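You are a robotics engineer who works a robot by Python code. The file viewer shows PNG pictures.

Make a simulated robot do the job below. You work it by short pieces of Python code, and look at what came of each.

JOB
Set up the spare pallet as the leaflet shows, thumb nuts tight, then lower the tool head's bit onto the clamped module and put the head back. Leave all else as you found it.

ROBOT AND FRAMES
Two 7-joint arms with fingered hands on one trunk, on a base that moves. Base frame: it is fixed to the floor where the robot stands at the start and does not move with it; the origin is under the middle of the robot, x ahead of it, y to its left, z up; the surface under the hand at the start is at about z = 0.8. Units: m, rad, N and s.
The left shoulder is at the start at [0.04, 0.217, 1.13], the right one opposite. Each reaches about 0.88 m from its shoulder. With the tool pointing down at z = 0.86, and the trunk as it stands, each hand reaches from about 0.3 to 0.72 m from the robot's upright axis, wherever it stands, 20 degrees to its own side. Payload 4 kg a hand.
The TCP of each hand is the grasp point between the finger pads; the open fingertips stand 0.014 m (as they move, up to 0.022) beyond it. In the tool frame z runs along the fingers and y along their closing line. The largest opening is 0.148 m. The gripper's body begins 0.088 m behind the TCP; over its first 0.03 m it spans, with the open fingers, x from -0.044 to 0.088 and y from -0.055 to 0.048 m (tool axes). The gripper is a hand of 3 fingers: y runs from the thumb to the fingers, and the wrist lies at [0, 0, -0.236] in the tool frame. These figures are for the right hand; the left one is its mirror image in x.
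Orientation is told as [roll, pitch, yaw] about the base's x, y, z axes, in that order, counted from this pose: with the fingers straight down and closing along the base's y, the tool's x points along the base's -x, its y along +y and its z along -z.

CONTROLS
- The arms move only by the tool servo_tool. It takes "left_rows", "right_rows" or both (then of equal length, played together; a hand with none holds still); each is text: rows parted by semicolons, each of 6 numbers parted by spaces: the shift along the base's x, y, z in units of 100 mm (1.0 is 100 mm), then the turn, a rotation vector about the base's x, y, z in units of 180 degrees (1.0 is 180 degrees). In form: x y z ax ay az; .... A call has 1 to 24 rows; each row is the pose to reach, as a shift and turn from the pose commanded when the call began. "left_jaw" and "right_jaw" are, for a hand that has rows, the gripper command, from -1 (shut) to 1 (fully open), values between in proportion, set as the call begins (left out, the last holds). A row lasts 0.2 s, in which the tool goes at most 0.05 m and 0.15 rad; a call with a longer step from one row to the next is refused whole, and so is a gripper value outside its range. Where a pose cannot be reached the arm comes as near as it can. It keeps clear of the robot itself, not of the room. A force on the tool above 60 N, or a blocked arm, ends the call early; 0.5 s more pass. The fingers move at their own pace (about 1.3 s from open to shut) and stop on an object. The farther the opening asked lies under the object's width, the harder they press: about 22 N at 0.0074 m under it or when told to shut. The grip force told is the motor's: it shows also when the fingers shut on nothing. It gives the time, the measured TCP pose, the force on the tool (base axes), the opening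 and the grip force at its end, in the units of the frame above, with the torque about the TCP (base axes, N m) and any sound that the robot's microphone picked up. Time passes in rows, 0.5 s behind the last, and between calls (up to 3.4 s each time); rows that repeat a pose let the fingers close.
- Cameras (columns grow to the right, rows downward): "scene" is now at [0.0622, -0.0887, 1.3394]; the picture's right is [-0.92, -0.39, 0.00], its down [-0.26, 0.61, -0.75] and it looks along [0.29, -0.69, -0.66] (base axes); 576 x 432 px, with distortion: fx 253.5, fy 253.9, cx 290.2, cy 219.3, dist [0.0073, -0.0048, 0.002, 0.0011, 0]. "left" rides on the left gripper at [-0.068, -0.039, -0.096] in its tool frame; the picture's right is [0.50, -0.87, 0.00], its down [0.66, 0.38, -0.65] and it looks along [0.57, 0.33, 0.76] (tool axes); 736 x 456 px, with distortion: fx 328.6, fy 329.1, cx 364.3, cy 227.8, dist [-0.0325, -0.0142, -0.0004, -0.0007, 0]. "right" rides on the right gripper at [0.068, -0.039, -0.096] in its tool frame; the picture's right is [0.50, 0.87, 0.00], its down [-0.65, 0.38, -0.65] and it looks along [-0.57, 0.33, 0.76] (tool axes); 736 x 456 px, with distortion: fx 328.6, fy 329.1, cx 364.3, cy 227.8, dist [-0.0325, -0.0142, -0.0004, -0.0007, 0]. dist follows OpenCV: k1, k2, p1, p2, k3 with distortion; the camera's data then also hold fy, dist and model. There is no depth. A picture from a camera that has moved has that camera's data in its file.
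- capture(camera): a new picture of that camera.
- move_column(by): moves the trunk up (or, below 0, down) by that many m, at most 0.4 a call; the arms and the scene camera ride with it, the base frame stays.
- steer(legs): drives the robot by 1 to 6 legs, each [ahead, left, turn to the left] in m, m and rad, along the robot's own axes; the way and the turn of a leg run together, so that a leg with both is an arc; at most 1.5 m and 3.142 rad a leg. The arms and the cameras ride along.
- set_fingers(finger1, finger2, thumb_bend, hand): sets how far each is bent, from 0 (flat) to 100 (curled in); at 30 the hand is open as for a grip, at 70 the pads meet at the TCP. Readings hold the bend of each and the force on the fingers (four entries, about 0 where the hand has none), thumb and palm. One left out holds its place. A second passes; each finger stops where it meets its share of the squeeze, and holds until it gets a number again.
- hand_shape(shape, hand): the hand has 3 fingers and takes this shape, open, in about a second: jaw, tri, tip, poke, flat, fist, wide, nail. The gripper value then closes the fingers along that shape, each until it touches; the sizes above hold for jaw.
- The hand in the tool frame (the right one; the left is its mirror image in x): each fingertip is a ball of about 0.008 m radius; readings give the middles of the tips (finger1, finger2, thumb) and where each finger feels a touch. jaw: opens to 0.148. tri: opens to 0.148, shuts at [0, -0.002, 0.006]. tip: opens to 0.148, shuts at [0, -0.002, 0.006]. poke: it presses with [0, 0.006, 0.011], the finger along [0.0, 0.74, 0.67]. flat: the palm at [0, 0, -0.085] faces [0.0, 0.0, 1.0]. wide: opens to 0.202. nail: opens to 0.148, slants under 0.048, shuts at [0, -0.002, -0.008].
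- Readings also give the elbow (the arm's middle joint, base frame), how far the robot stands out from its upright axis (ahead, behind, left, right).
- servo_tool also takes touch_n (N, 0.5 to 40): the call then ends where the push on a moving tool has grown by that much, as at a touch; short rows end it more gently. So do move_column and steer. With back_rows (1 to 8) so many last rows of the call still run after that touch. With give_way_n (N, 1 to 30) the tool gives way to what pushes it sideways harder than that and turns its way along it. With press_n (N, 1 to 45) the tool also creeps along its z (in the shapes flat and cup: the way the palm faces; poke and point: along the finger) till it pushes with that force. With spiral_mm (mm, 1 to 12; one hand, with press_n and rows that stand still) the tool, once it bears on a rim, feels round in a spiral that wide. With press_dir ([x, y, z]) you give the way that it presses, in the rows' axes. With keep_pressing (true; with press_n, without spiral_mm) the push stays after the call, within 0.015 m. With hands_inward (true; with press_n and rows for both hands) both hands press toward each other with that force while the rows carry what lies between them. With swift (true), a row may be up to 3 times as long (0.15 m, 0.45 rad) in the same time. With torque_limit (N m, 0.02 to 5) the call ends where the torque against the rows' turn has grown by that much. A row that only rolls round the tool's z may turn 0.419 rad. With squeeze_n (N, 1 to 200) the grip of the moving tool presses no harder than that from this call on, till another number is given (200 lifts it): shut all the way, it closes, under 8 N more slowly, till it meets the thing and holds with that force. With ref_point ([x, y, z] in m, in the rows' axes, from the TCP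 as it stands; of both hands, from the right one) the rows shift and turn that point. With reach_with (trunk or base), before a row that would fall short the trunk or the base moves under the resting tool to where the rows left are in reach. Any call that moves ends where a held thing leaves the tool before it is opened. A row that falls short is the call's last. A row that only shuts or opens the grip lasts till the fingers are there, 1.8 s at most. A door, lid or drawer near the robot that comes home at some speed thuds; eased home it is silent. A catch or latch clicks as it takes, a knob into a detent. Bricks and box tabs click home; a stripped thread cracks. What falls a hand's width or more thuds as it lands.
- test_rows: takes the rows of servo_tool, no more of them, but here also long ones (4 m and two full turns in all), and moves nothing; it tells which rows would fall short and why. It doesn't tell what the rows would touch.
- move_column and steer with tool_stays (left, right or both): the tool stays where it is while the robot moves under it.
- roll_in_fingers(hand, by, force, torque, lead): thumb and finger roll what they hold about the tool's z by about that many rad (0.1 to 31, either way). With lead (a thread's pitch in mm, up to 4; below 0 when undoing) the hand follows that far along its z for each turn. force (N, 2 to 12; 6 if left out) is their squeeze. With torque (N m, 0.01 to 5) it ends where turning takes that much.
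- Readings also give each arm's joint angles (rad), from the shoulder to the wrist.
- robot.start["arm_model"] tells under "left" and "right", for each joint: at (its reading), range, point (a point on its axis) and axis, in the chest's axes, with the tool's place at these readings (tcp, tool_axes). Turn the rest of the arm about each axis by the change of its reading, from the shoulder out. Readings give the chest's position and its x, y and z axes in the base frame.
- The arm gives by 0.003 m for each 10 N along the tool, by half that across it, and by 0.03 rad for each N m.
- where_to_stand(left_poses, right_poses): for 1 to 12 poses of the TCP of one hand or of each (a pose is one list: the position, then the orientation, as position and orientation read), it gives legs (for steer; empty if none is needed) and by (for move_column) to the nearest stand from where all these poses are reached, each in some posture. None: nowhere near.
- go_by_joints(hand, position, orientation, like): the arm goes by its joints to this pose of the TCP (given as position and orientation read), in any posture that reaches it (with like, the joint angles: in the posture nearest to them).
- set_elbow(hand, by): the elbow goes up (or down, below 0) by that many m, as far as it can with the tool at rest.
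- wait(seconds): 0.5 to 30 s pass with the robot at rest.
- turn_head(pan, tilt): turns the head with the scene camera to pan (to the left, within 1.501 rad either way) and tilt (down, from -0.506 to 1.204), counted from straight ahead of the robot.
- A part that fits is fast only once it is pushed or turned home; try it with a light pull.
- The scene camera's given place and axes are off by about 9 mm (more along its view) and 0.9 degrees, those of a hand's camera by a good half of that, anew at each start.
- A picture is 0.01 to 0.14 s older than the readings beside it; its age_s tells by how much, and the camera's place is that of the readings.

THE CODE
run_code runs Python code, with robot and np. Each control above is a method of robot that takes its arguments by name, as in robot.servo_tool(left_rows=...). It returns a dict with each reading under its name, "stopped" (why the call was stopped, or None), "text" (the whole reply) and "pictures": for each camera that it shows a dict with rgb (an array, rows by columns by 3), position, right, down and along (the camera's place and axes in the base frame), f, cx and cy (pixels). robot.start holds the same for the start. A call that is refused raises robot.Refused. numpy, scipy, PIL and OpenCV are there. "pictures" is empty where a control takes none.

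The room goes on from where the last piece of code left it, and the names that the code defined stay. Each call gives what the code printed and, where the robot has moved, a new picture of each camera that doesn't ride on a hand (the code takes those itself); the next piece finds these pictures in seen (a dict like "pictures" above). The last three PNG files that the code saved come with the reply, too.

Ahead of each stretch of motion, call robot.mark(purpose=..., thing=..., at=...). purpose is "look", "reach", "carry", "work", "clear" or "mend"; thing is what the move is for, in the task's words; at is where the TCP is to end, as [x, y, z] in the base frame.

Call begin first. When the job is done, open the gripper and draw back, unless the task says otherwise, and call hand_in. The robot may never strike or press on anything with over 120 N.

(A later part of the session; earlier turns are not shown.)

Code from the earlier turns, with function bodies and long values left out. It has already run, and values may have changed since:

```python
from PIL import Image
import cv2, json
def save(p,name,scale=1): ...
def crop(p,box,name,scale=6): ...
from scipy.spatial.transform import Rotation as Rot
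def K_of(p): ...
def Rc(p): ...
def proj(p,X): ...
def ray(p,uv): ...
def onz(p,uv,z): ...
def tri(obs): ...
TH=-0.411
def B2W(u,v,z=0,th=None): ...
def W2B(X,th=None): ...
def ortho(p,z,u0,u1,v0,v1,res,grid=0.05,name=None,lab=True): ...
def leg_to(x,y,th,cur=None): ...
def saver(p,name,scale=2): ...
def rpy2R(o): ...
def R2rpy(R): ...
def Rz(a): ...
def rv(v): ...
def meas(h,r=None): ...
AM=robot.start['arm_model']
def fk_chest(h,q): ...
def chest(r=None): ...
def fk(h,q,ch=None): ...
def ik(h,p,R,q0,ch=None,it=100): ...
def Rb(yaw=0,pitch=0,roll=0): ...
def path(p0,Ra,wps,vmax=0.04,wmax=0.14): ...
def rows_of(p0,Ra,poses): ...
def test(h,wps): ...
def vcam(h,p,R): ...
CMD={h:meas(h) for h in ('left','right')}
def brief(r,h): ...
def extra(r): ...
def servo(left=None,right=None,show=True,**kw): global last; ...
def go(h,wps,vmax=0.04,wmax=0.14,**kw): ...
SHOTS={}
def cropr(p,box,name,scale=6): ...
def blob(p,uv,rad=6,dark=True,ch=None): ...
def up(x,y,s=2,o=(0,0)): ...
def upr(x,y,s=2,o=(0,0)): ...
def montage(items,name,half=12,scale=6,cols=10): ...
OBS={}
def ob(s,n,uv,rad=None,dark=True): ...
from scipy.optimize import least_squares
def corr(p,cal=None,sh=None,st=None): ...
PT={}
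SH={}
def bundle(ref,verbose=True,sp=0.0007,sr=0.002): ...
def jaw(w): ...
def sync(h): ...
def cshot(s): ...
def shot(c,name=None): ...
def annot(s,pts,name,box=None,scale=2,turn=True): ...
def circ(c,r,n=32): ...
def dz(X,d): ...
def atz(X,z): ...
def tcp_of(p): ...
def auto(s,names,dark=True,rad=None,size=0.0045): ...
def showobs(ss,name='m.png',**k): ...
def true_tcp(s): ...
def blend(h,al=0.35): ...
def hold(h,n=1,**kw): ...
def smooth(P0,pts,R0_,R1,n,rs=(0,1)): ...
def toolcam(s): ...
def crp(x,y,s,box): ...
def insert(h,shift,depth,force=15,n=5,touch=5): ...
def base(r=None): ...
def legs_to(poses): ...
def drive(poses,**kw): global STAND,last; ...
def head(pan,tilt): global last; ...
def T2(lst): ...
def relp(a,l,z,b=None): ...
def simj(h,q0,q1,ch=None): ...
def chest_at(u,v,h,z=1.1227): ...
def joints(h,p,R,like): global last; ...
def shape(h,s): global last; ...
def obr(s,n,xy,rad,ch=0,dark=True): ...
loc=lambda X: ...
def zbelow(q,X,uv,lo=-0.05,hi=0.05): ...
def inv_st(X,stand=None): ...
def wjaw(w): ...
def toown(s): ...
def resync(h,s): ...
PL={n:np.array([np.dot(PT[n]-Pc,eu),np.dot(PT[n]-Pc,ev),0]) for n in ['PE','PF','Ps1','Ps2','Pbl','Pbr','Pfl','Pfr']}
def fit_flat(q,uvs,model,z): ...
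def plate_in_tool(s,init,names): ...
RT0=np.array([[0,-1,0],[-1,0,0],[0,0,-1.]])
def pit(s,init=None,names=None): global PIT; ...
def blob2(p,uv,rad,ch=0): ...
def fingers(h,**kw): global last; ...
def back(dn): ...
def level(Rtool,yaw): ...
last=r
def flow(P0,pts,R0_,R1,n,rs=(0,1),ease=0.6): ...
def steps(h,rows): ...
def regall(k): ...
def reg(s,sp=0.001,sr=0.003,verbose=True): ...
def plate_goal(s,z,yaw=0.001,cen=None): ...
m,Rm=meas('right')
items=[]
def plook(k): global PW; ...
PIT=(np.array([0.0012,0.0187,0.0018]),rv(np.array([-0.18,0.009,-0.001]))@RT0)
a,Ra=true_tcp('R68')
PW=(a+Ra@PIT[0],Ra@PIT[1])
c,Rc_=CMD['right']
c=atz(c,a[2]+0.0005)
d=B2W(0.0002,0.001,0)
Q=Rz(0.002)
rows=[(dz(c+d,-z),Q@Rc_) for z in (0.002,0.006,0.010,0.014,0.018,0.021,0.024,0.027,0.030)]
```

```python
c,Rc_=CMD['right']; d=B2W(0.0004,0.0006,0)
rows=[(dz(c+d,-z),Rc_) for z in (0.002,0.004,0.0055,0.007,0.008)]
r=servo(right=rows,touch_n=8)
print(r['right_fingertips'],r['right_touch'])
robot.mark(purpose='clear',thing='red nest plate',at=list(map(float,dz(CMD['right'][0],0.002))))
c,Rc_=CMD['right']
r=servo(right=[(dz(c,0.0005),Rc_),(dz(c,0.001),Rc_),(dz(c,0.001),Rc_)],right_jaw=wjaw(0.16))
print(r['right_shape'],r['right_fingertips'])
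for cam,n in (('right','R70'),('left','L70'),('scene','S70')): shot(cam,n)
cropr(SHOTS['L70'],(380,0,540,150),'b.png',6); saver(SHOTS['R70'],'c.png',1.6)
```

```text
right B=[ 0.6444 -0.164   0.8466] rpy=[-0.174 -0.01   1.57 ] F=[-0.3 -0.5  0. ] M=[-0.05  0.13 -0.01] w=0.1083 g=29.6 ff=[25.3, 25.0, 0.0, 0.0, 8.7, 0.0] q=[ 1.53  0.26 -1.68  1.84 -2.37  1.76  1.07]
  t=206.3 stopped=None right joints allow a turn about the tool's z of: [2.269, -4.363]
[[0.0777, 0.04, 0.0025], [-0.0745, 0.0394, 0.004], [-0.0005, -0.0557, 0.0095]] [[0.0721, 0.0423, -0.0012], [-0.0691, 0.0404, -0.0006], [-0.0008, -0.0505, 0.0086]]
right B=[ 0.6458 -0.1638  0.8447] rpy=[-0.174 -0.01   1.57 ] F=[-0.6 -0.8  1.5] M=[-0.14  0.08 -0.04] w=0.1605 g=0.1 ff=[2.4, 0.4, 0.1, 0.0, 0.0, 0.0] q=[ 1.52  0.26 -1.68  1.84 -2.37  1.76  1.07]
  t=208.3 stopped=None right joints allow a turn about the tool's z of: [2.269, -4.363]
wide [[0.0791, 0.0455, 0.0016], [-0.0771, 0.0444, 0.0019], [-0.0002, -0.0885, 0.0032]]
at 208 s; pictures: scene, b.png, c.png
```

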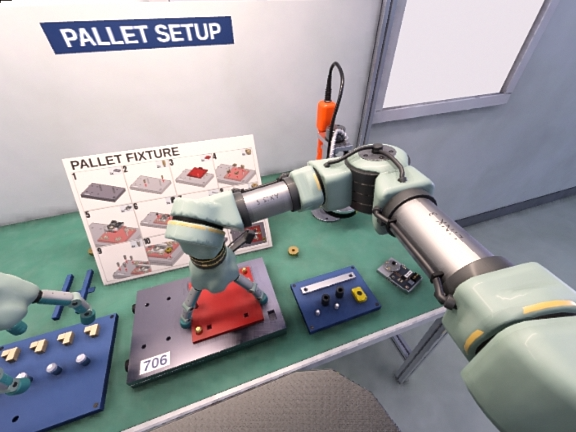

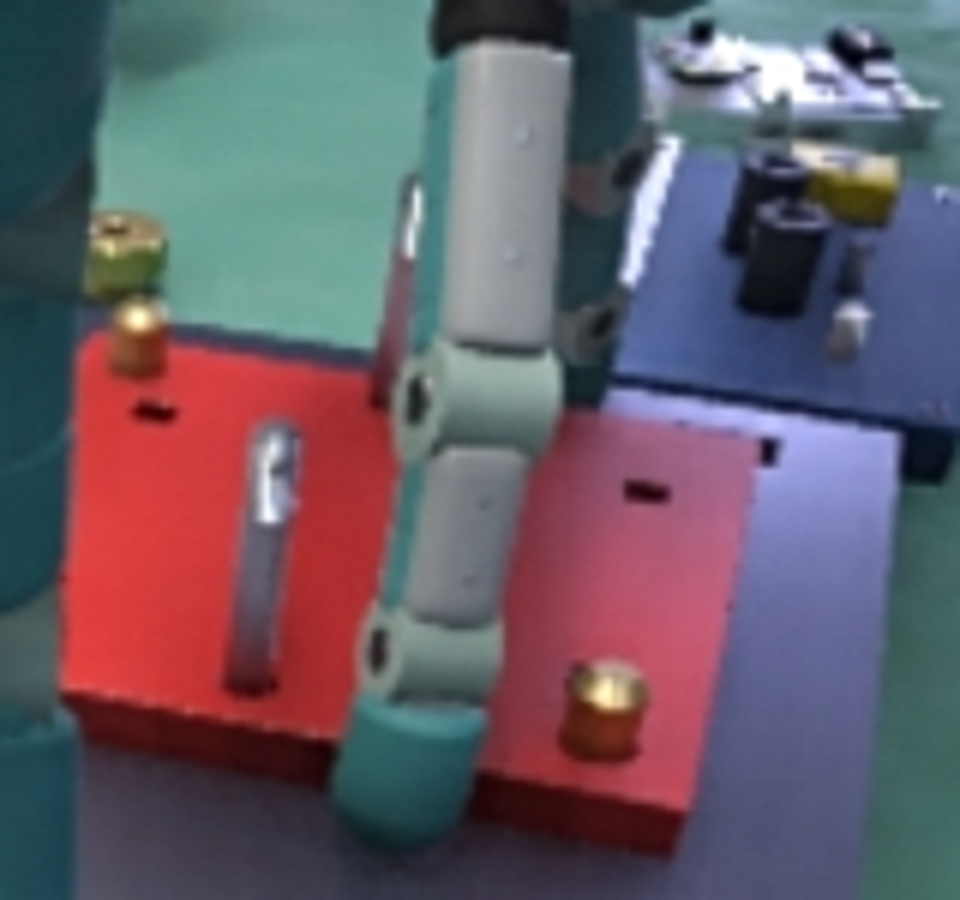

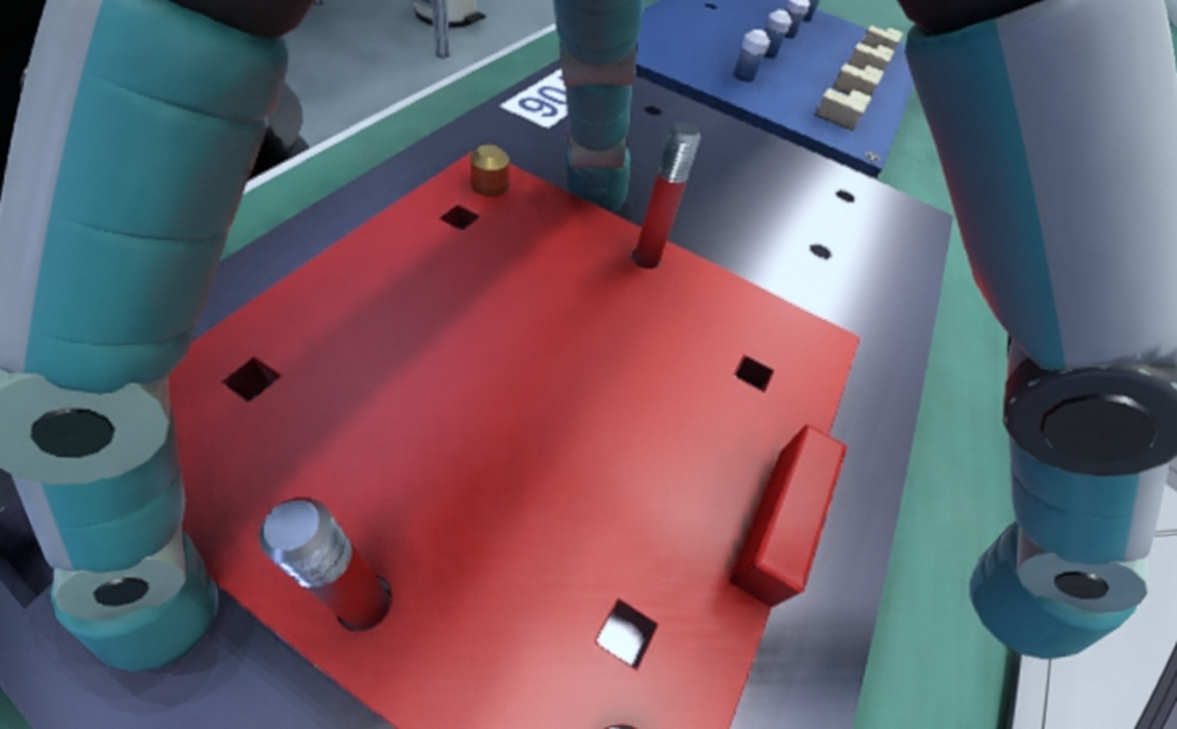

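```python
SH['L70']=SH['L67'].copy(); SH['S70']=SH['S67'].copy()
auto('L70',['A','C','D','LbR']); reg('L70')
auto('S70',['A','C','D','RbR'],rad=4); OBS[('S70','h1')]=blob(SHOTS['S70'],proj(cshot('S70'),PT['h1'])[0],6); reg('S70')
auto('R70',['A','B','C','h1']); reg('R70')
P0=(B2W(0.6271,-0.1652,0.836),Rz(TH))
for n in ['Pbl','Pbr','Pfl','Pfr']: PT['Q'+n[1:]]=P0[0]+P0[1]@PL[n]
for s,ns in (('R70',['Qbl','Qfl','Qfr']),('L70',['Qbr','Qfl','Qfr']),('S70',['Qfl','Qfr'])):
    for n in ns:
        q=cshot(s); d=np.dot(PT[n]-q['position'],q['along']); OBS[(s,n)]=blob2(SHOTS[s],proj(q,PT[n])[0],0.0058*q['f']/d+3)
showobs(['R70','L70','S70'],'a.png',cols=8)
for n in ['Qbl','Qbr','Qfl','Qfr']:
    for s in ['R70','L70','S70']:
        if (s,n) in OBS: print(n,s,W2B(onz(cshot(s),OBS[(s,n)],0.836)))
for n in ['Qfl','Qfr']:
    X,e=T2([(s,OBS[(s,n)]) for s in ['R70','L70','S70']]); print(n,W2B(X),e)
print(list(SHOTS))
```

```text
L70 shift [ 0.2 -0.9 -0.3  0.2 -1.6 -0.7] res {'A': [0.0, -0.1], 'C': [0.0, -0.1], 'D': [0.1, -0.2], 'LbR': [-0.1, 0.4]} tcp [0.6    0.1158 0.9151]
S70 shift [ 0.   0.1 -0.1  0.2  0.  -0.9] res {'A': [-0.1, -0.0], 'C': [-0.0, -0.2], 'D': [-0.2, -0.1], 'RbR': [0.1, 0.2], 'h1': [0.2, 0.1]}
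R70 shift [ 0.2  0.7 -0.3 -3.8  0.6 -0.5] res {'A': [0.0, 0.0], 'B': [0.1, 0.0], 'C': [-0.3, 0.2], 'h1': [0.1, -0.4]} tcp [ 0.6446 -0.1638  0.845 ]
Qbl R70 [ 0.6728 -0.1264  0.836 ]
Qbr L70 [ 0.6735 -0.2064  0.836 ]
Qfl R70 [ 0.5735 -0.1264  0.836 ]
Qfl L70 [ 0.5734 -0.0949  0.836 ]
Qfl S70 [ 0.5764 -0.1277  0.836 ]
Qfr R70 [ 0.573  -0.2013  0.836 ]
Qfr L70 [ 0.575  -0.2064  0.836 ]
Qfr S70 [ 0.5761 -0.2019  0.836 ]
Qfl [ 0.5744 -0.1227  0.8277] [array([-6.7, -9.9]), array([-1. ,  7.6]), array([-1.6,  3.8])]
Qfr [ 0.5749 -0.2019  0.8381] [array([-0.2, -0.4]), array([-0.1,  0.1]), array([-0.,  0.])]
['S0', 'S1', 'S2', 'S5', 'S6', 'R0', 'R6', 'L6', 'L7', 'L8', 'S8', 'L9', 'S9', 'L10', 'L11', 'L12', 'L13', 'L14', 'L15', 'L16', 'L17', 'S17', 'L18', 'L19', 'L20', 'L21', 'L22', 'L23', 'L24', 'S24', 'S25', 'R25', 'L25', 'S26', 'R26', 'R27', 'S27', 'R28', 'R29', 'R30', 'R31', 'R32', 'R33', 'R34', 'R35', 'S37', 'R37', 'R38', 'S38', 'R39', 'R40', 'R41', 'R42', 'R43', 'S43', 'R44', 'R45', 'R46', 'R47', 'R48', 'R49', 'R50', 'S50', 'L50', 'R51', 'R52', 'S52', 'R53', 'R54', 'R55', 'R56', 'R57', 'R58', 'S58', 'L58', 'R59', 'R60', 'R61', 'S61', 'R62', 'R63', 'R64', 'R65', 'R66', 'L66', 'S66', 'R67', 'L67', 'S67', 'R68', 'L68', 'S68', 'R69', 'L69', 'S69', 'R70', 'L70', 'S70']
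at 208 s; pictures: a.png
```

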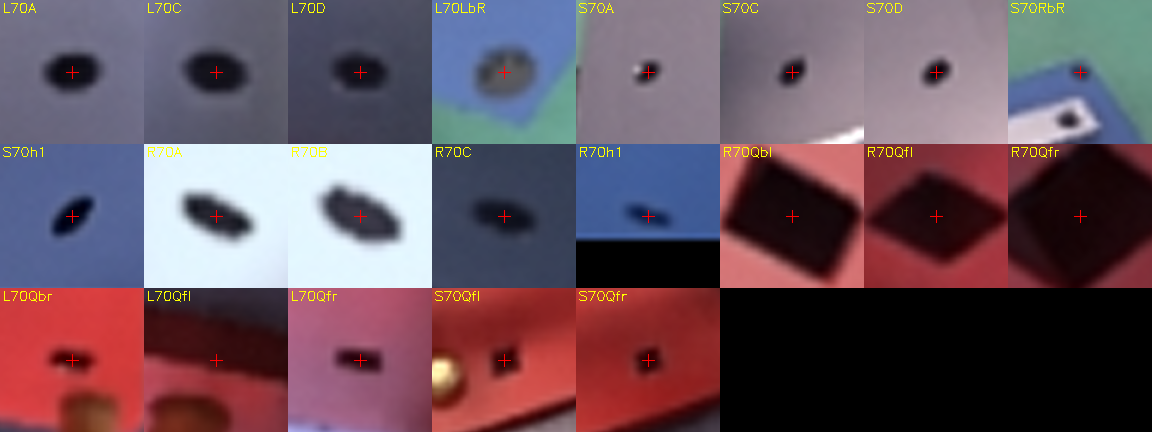

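```python
OBS.pop(('L70','Qfl'))
for n in ['Qbl','Qbr','Qfl','Qfr']:
    for s in ['R70','L70','S70']:
        if (s,n) in OBS: print(n,s,W2B(onz(cshot(s),OBS[(s,n)],0.8379)))
for n in ['Qfl','Qfr']:
    X,e=T2([(s,OBS[(s,n)]) for s in ['R70','L70','S70'] if (s,n) in OBS]); print(n,W2B(X),e)
def persp(s,quad,size,name):
    M=cv2.getPerspectiveTransform(np.float32(quad),np.float32([[0,0],[size[0],0],[size[0],size[1]],[0,size[1]]]))
    Image.fromarray(cv2.warpPerspective(SHOTS[s]['rgb'],M,size,flags=cv2.INTER_CUBIC)).save(name)
ims=[np.array(Image.fromarray(SHOTS[s]['rgb']).rotate(180).resize((368,228))) for s in ['L7','L8','L9','L10','L11','L12','L13','L14','L15','L16','L17','L18','L19','L20','L21','L22','L23','L24','L25','L50']]
Image.fromarray(np.vstack([np.hstack(ims[i:i+4]) for i in range(0,20,4)])).save('a.png')
```

```text
Qbl R70 [ 0.6726 -0.1282  0.8379]
Qbr L70 [ 0.6724 -0.202   0.8379]
Qfl R70 [ 0.5751 -0.1282  0.8379]
Qfl S70 [ 0.5753 -0.128   0.8379]
Qfr R70 [ 0.5746 -0.2017  0.8379]
Qfr L70 [ 0.575  -0.2021  0.8379]
Qfr S70 [ 0.575  -0.202   0.8379]
Qfl [ 0.5752 -0.1281  0.838 ] [array([-0.2,  0.1]), array([0.1, 0. ])]
Qfr [ 0.5749 -0.2019  0.8381] [array([-0.2, -0.4]), array([-0.1,  0.1]), array([-0.,  0.])]
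at 208 s; pictures: a.png
```

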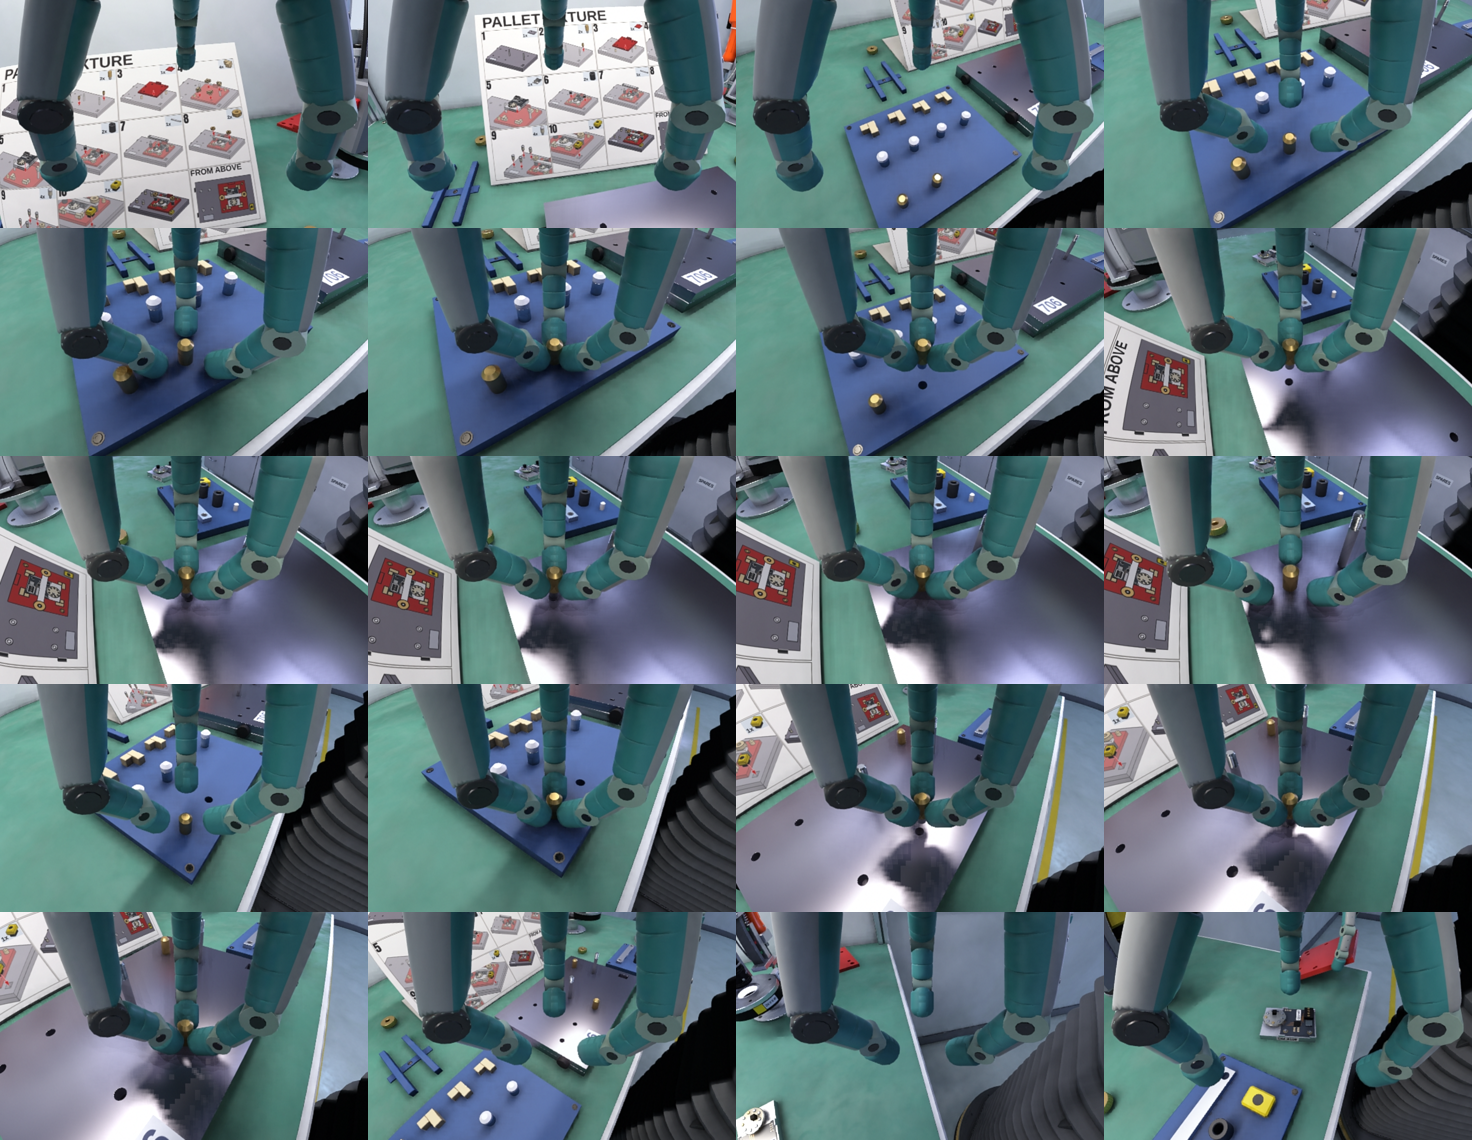

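```python
for n,(u,v) in dict(Qbl=(0.6728,-0.1281),Qbr=(0.6726,-0.2020),Qfl=(0.5752,-0.1281),Qfr=(0.5750,-0.2020)).items(): PT[n]=B2W(u,v,0.838)
cropr(SHOTS['L7'],(220,110,540,456),'a.png',3.6)
cropr(SHOTS['L15'],(0,150,200,420),'b.png',4.5)
cropr(SHOTS['L70'],(160,230,420,456),'c.png',4.5)
```

```text
at 208 s; pictures: a.png, b.png, c.png
```

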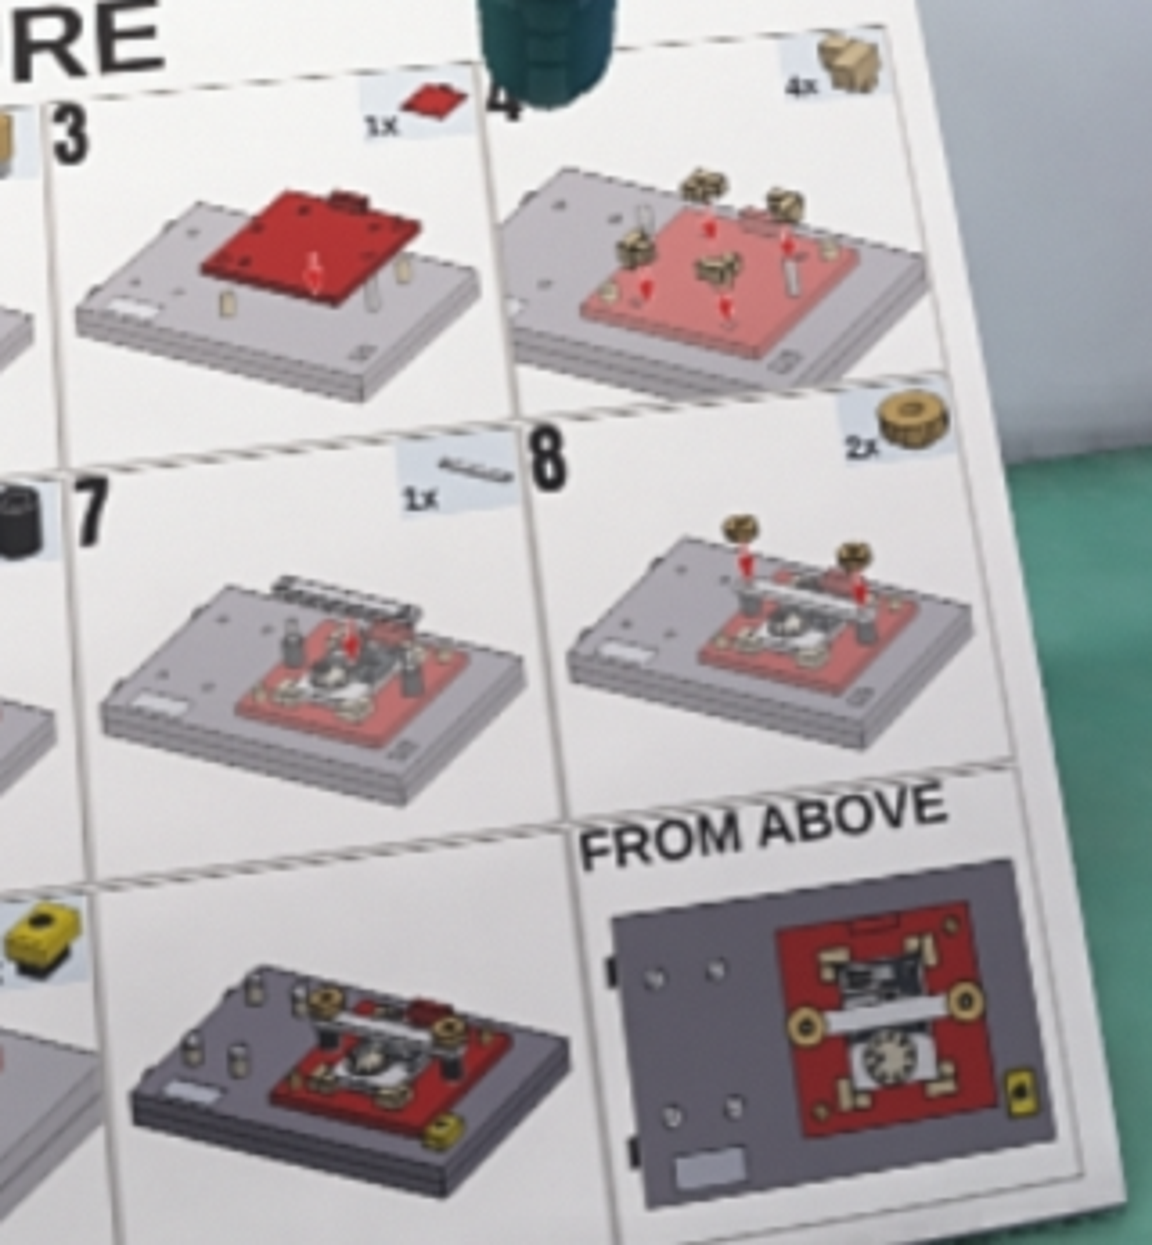

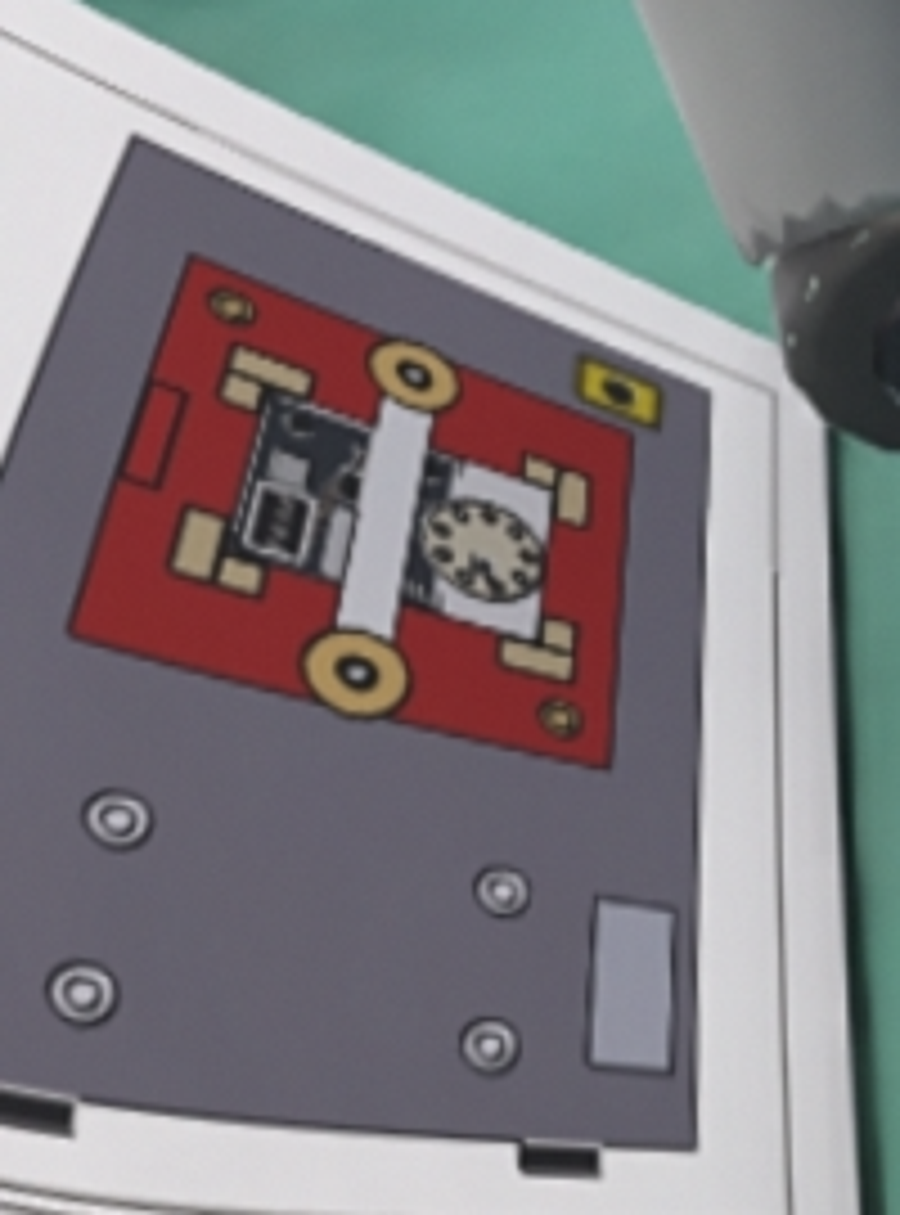

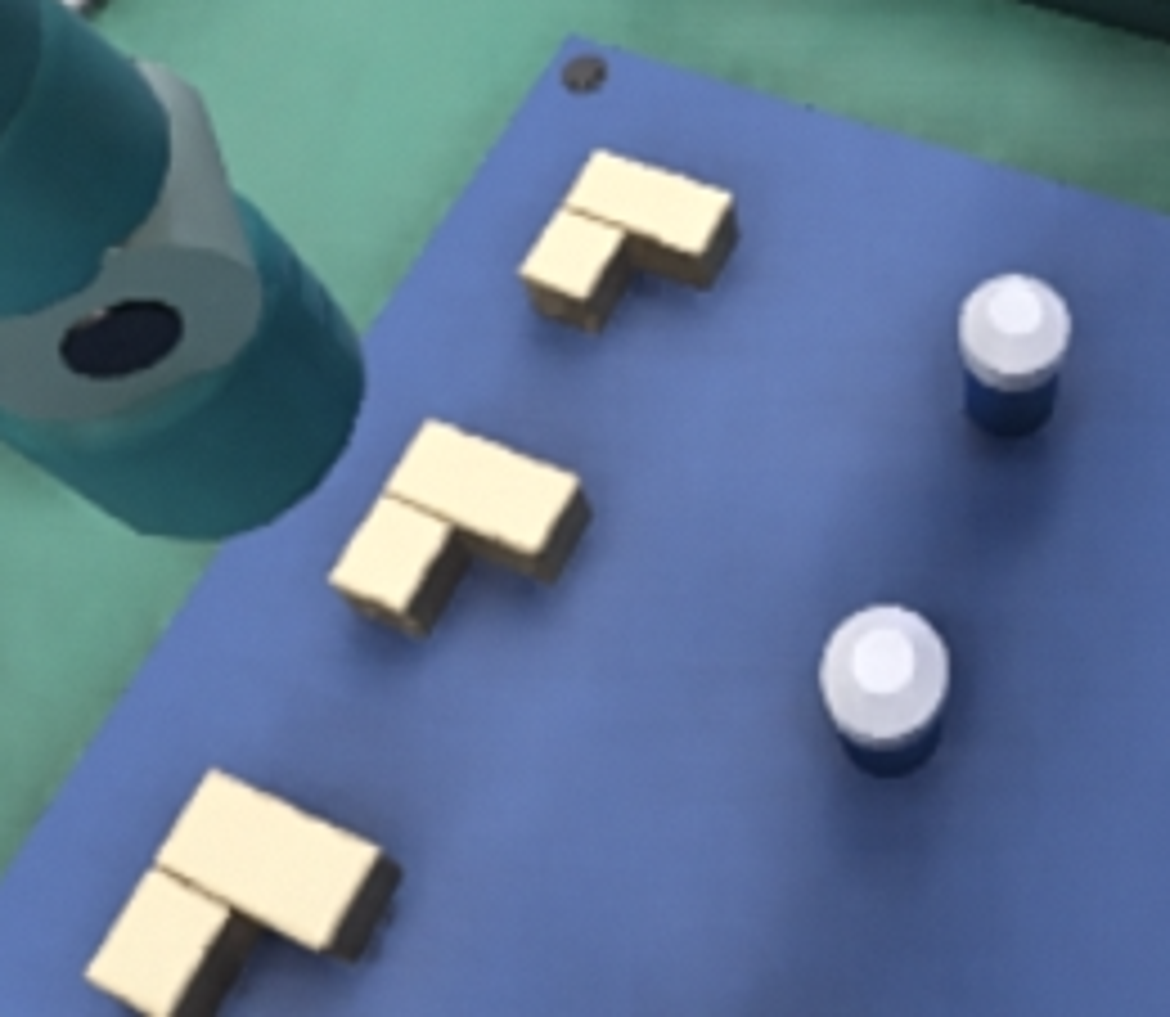

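```python
ims=[]
for s in ['L70','L24','L10','R70','S70']:
    ims.append(ortho(cshot(s),0.826,0.635,0.685,0.075,0.26,0.00015,grid=0.01))
Image.fromarray(np.vstack(ims)).save('a.png')
```

```text
at 208 s; pictures: a.png
```

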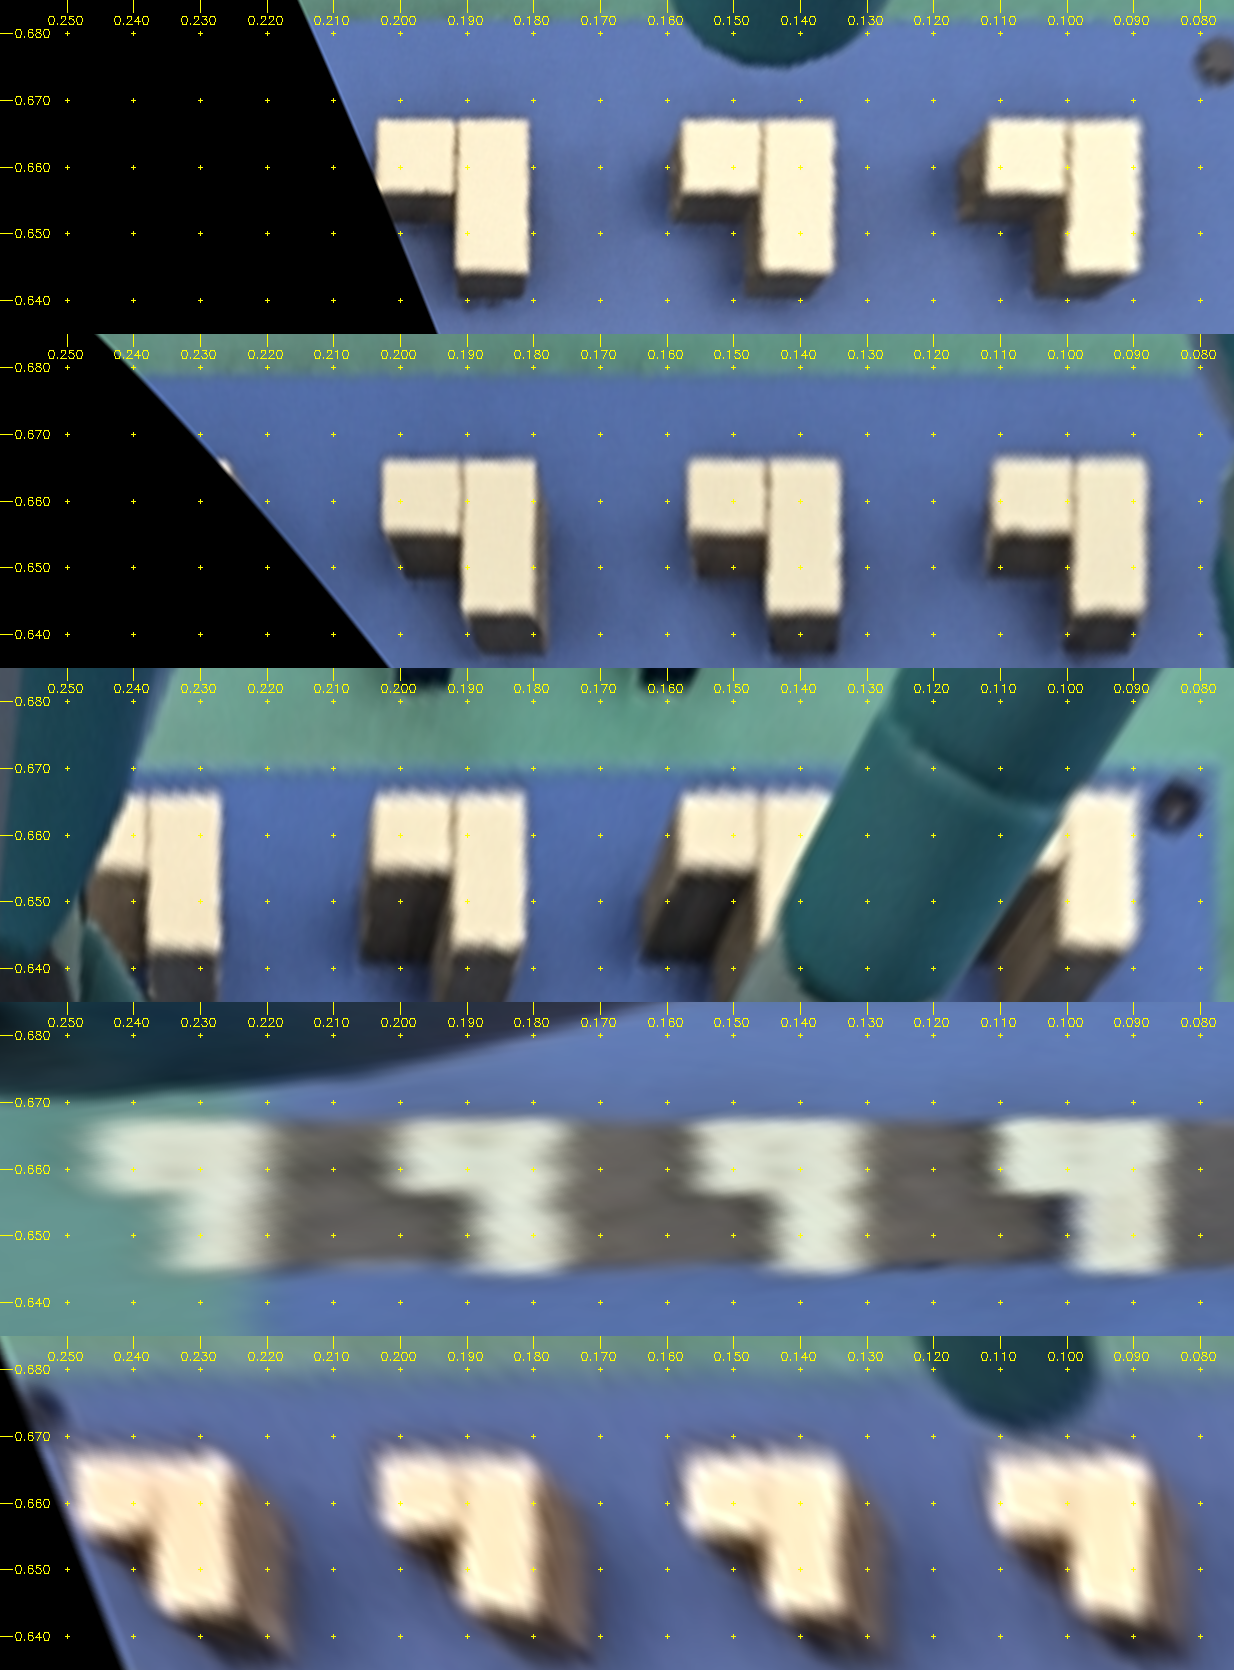

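```python
M0=B2W(0.565,-0.585,0.815)
for s in SHOTS:
    q=cshot(s); uv=proj(q,M0)[0]; H,W=q['rgb'].shape[:2]; d=np.dot(M0-q['position'],q['along'])
    if d>0 and 0<uv[0]<W and 0<uv[1]<H and q['cam']!='scene' and d<0.45: print(s,np.round(uv),round(d,3),W2B(q['position']))
cropr(SHOTS['L50'],(280,140,480,280),'a.png',6)
ims=[ortho(cshot(s),0.815,0.50,0.63,-0.65,-0.52,0.00025,grid=0.02) for s in ['L50','S61']]
Image.fromarray(np.hstack(ims)).save('b.png')
cropr(SHOTS['L8'],(220,150,380,270),'c.png',7)
```

```text
R6 [277. 130.] 0.213 [ 0.4578 -0.5822  1.0179]
L14 [396. 407.] 0.43 [ 0.7136 -0.1465  0.9844]
L15 [395. 432.] 0.403 [ 0.716  -0.1533  0.953 ]
L16 [399. 434.] 0.401 [ 0.7122 -0.1516  0.9508]
L17 [401. 448.] 0.392 [ 0.713  -0.1496  0.9394]
L18 [399. 448.] 0.392 [ 0.7151 -0.1504  0.9391]
L21 [161. 419.] 0.422 [ 0.5281 -0.0453  0.9643]
L22 [155. 431.] 0.413 [ 0.5285 -0.0421  0.9536]
L23 [150. 443.] 0.402 [ 0.5279 -0.0426  0.9382]
R26 [718. 202.] 0.312 [ 0.8694 -0.8582  1.0655]
R38 [561. 303.] 0.275 [ 0.6589 -0.8537  0.9795]
R39 [575. 379.] 0.24 [ 0.6642 -0.8578  0.9208]
R40 [586. 408.] 0.224 [ 0.6634 -0.8578  0.9003]
R41 [583. 399.] 0.228 [ 0.6653 -0.8573  0.9036]
R42 [586. 392.] 0.223 [ 0.665  -0.8478  0.9075]
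R48 [124. 259.] 0.228 [ 0.6535 -0.8088  0.9674]
R49 [240. 319.] 0.26 [ 0.6001 -0.827   0.9667]
R50 [240. 317.] 0.261 [ 0.5996 -0.8269  0.9672]
L50 [358. 241.] 0.266 [ 0.4941 -0.4164  1.0092]
R51 [210. 341.] 0.236 [ 0.5858 -0.8281  0.9403]
R56 [ 94. 251.] 0.188 [ 0.6364 -0.7883  0.9347]
R57 [ 93. 251.] 0.187 [ 0.6361 -0.7882  0.9344]
R58 [ 88. 253.] 0.189 [ 0.6378 -0.793   0.9337]
R59 [ 47. 290.] 0.166 [ 0.6458 -0.7854  0.9149]
R60 [ 49. 285.] 0.165 [ 0.644  -0.7834  0.9162]
R61 [ 49. 285.] 0.165 [ 0.644  -0.7834  0.9162]
R62 [ 51. 287.] 0.165 [ 0.6456 -0.7831  0.9157]
R63 [ 98. 247.] 0.192 [ 0.6372 -0.7911  0.9374]
R64 [ 98. 247.] 0.192 [ 0.6372 -0.7911  0.9374]
R65 [ 98. 247.] 0.192 [ 0.6372 -0.7913  0.9372]
at 208 s; pictures: a.png, b.png, c.png
```

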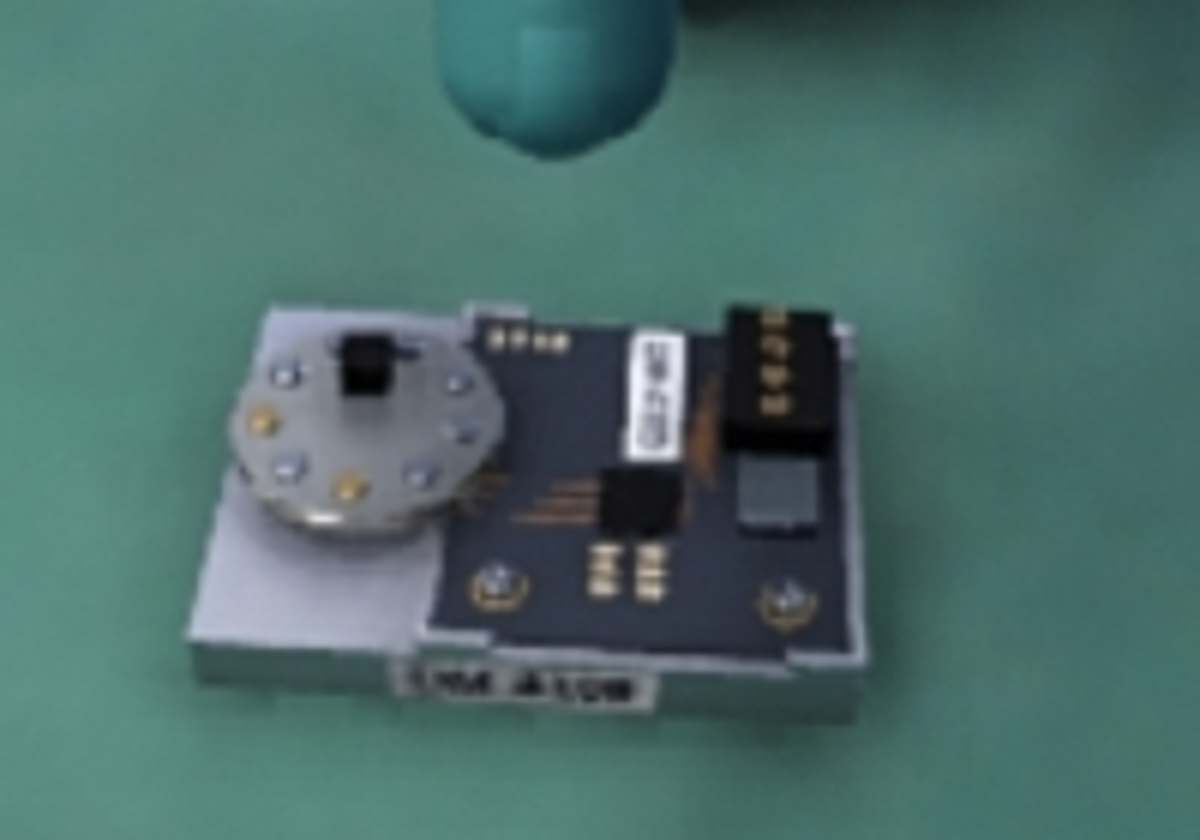

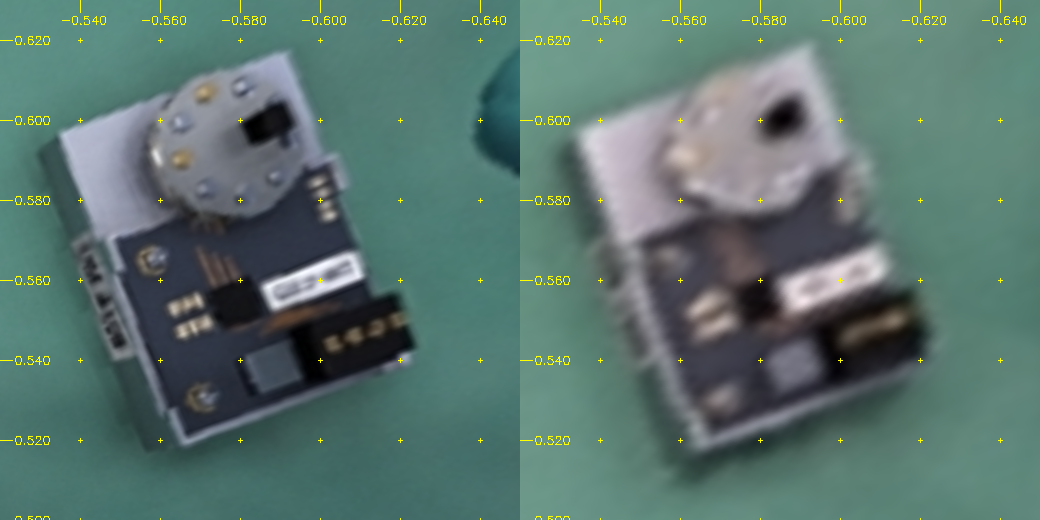

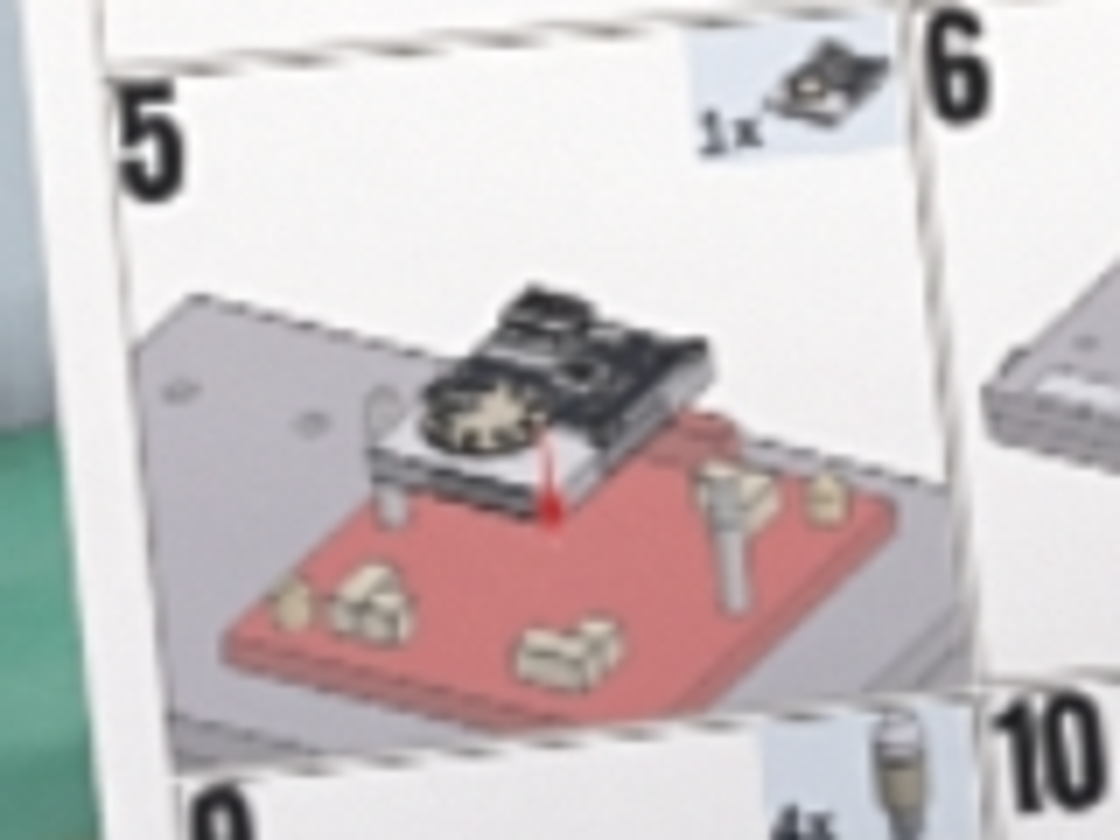

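```python
from scipy.ndimage import map_coordinates, gaussian_filter
# locator top face, origin at the centre of the corner square, as it sits in the tray
LOC=np.array([[5.5,-5.5],[5.5,17.5],[-5.5,17.5],[-5.5,5.5],[-17.5,5.5],[-17.5,-5.5]])*1e-3
LOC=np.c_[LOC,np.zeros(6)]
def edgefit(q,poly,pose,feat,dof='flat',search=(5,3,2),prior=None,step=0.001,minstep=12,edges=None,trim=0.0012):
    "fit a closed outline (counter-clockwise from above), bright inside in feat"
    t,R=pose; G=gaussian_filter(feat.astype(float),0.6); dil=0.
    S=[];N=[]
    for i in (edges if edges is not None else range(len(poly))):
        a,b=poly[i],poly[(i+1)%len(poly)]; L=np.linalg.norm(b-a); e=(b-a)/L
        for s in np.arange(trim,L-trim+1e-9,step): S.append(a+s*e); N.append([e[1],-e[0],0])
    S=np.array(S);N=np.array(N); Tn=np.c_[-N[:,1],N[:,0],N[:,2]]
    t0,R0_=t.copy(),R.copy(); x=np.zeros(7)
    sig=np.array(prior if prior is not None else ([.01,.01,1e-6,1e-5,1e-5,.2] if dof=='flat' else [.01,.01,.003,.05,.05,.2]))
    def P_(x): return t0+R0_@x[:3],R0_@rv(x[3:6])
    for sr in search:
        t,R=P_(x); uv=proj(q,t+S@R.T); tg=proj(q,t+(S+1e-4*Tn)@R.T)-uv; tg/=np.linalg.norm(tg,axis=1)[:,None]
        n=np.c_[-tg[:,1],tg[:,0]]; sg=np.sign(((proj(q,t+(S+1e-4*N)@R.T)-uv)*n).sum(1)); n*=sg[:,None]
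        o=np.arange(-sr-1,sr+1.01,0.25); pts=uv[:,None]+o[None,:,None]*n[:,None]
        v=map_coordinates(G,[pts[...,1],pts[...,0]],order=1,mode='nearest'); g=v[:,:-8]-v[:,8:]; oo=o[4:-4]
        k=g.argmax(1); ok=(g.max(1)>minstep)&(k>0)&(k<len(oo)-1)&(uv[:,0]>2)&(uv[:,1]>2)&(uv[:,0]<G.shape[1]-3)&(uv[:,1]<G.shape[0]-3)
        k=np.clip(k,1,len(oo)-2); I=np.arange(len(k)); a,b,c=g[I,k-1],g[I,k],g[I,k+1]
        off=oo[k]+0.25*0.5*(a-c)/np.minimum(a-2*b+c,-1e-6); E=uv+off[:,None]*n
        def f(x):
            t,R=P_(x); return np.r_[(((proj(q,t+S[ok]@R.T)-E[ok])*n[ok]).sum(1)+x[6])/0.4,x[:6]/sig,x[6]/0.5]
        sol=least_squares(f,x,x_scale=np.r_[sig,1],loss='cauchy',f_scale=1.5); x=sol.x
    t,R=P_(x); r=f(x)[:ok.sum()]*0.4
    return (t,R),dict(n=int((np.abs(r)<0.7).sum()),of=len(S),dil=round(x[6],2),med=round(float(np.median(np.abs(r))),2))
def tan(p): 
    a=p['rgb'].astype(float); return np.minimum(a[...,0],a[...,1])
def ypr(R): return np.round(Rot.from_matrix(Rz(-TH)@R).as_euler('xyz'),4)
for s in ['L70','L24','L10','S70']:
    for i in range(4):
        if s in('L70','L24') and i==3 or s=='L10' and i<2: continue
        P_,inf=edgefit(cshot(s),LOC,(B2W(0.6615,0.0945+0.046*i,0.825),Rz(TH)),tan(SHOTS[s]),minstep=30)
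        print(s,i,W2B(P_[0]),ypr(P_[1]),inf)
D=np.radians
def tryseq(h,seq,q0=None):
    q=np.array(last[h+'_joint angles'] if q0 is None else q0)
    for name,p,R in seq:
        q,e=ik(h,p,R,q); print(name,np.round(q,2),round(e,4))
print(np.round(AM['left']['range'],2).tolist())
def wps(seq):
    out=[];py=None
    for (u,v,z,y) in seq:
        if py is not None and abs(y-py)>120: out.append((B2W((u+pu)/2,(v+pv)/2,0.9),Rb(D((y+py)/2))))
        out.append((B2W(u,v,z),Rb(D(y)))); py,pu,pv=y,u,v
    return out
print(test('left',wps([(0.66,0.097,0.83,105),(0.67,-0.2,0.855,105),(0.66,0.143,0.83,105),(0.577,-0.2,0.855,15),(0.66,0.189,0.83,-15),(0.671,-0.13,0.855,75),(0.66,0.235,0.83,105),(0.577,-0.13,0.855,-75)])))
```

```text
L70 0 [0.6621 0.094  0.825 ] [-0.      0.     -0.0074] {'n': 80, 'of': 80, 'dil': np.float64(-0.03), 'med': 0.12}
L70 1 [0.6621 0.1401 0.825 ] [ 0.     -0.     -0.0034] {'n': 80, 'of': 80, 'dil': np.float64(-0.1), 'med': 0.12}
L70 2 [0.6621 0.1861 0.825 ] [-0.     -0.     -0.0046] {'n': 76, 'of': 80, 'dil': np.float64(-0.09), 'med': 0.14}
L24 0 [0.6615 0.0934 0.825 ] [-0.    -0.    -0.004] {'n': 80, 'of': 80, 'dil': np.float64(0.04), 'med': 0.11}
L24 1 [0.6614 0.1395 0.825 ] [-0.     -0.     -0.0028] {'n': 80, 'of': 80, 'dil': np.float64(0.03), 'med': 0.1}
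L24 2 [0.6614 0.1855 0.825 ] [-0.     -0.     -0.0064] {'n': 80, 'of': 80, 'dil': np.float64(-0.05), 'med': 0.08}
L10 2 [0.6621 0.1864 0.825 ] [ 0.     -0.      0.0021] {'n': 80, 'of': 80, 'dil': np.float64(0.08), 'med': 0.12}
L10 3 [0.6619 0.2325 0.825 ] [ 0.     -0.      0.0037] {'n': 59, 'of': 80, 'dil': np.float64(0.1), 'med': 0.19}
S70 0 [0.6622 0.0941 0.825 ] [-0.     -0.     -0.0253] {'n': 80, 'of': 80, 'dil': np.float64(0.17), 'med': 0.15}
S70 1 [0.662  0.1402 0.825 ] [-0.     -0.     -0.0009] {'n': 78, 'of': 80, 'dil': np.float64(0.13), 'med': 0.14}
S70 2 [0.6621 0.1862 0.825 ] [ 0.      0.     -0.0023] {'n': 80, 'of': 80, 'dil': np.float64(0.15), 'med': 0.14}
S70 3 [0.6622 0.2322 0.825 ] [-0.     -0.      0.0051] {'n': 70, 'of': 80, 'dil': np.float64(0.12), 'med': 0.14}
[[-1.15, 2.97], [-0.4, 2.57], [-2.57, 2.57], [0.03, 2.51], [-2.86, 2.86], [-2.86, 2.86], [-3.0, 3.0]]
left hand would fall short: row 2, 3, 4, 5, 6, 9 (row 2: the arm would meet the other arm; short by 0.103 m and 0.0 rad; the last pose is in reach with the trunk moved by -0.3 m; with reach_with the robot looks for a place from which the rows are in reach)
left fingertips at the last pose, as now bent (base frame): [[0.498, -0.406, 0.848], [0.514, -0.304, 0.848], [0.417, -0.341, 0.848]]
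at 208 s; pictures: scene
```

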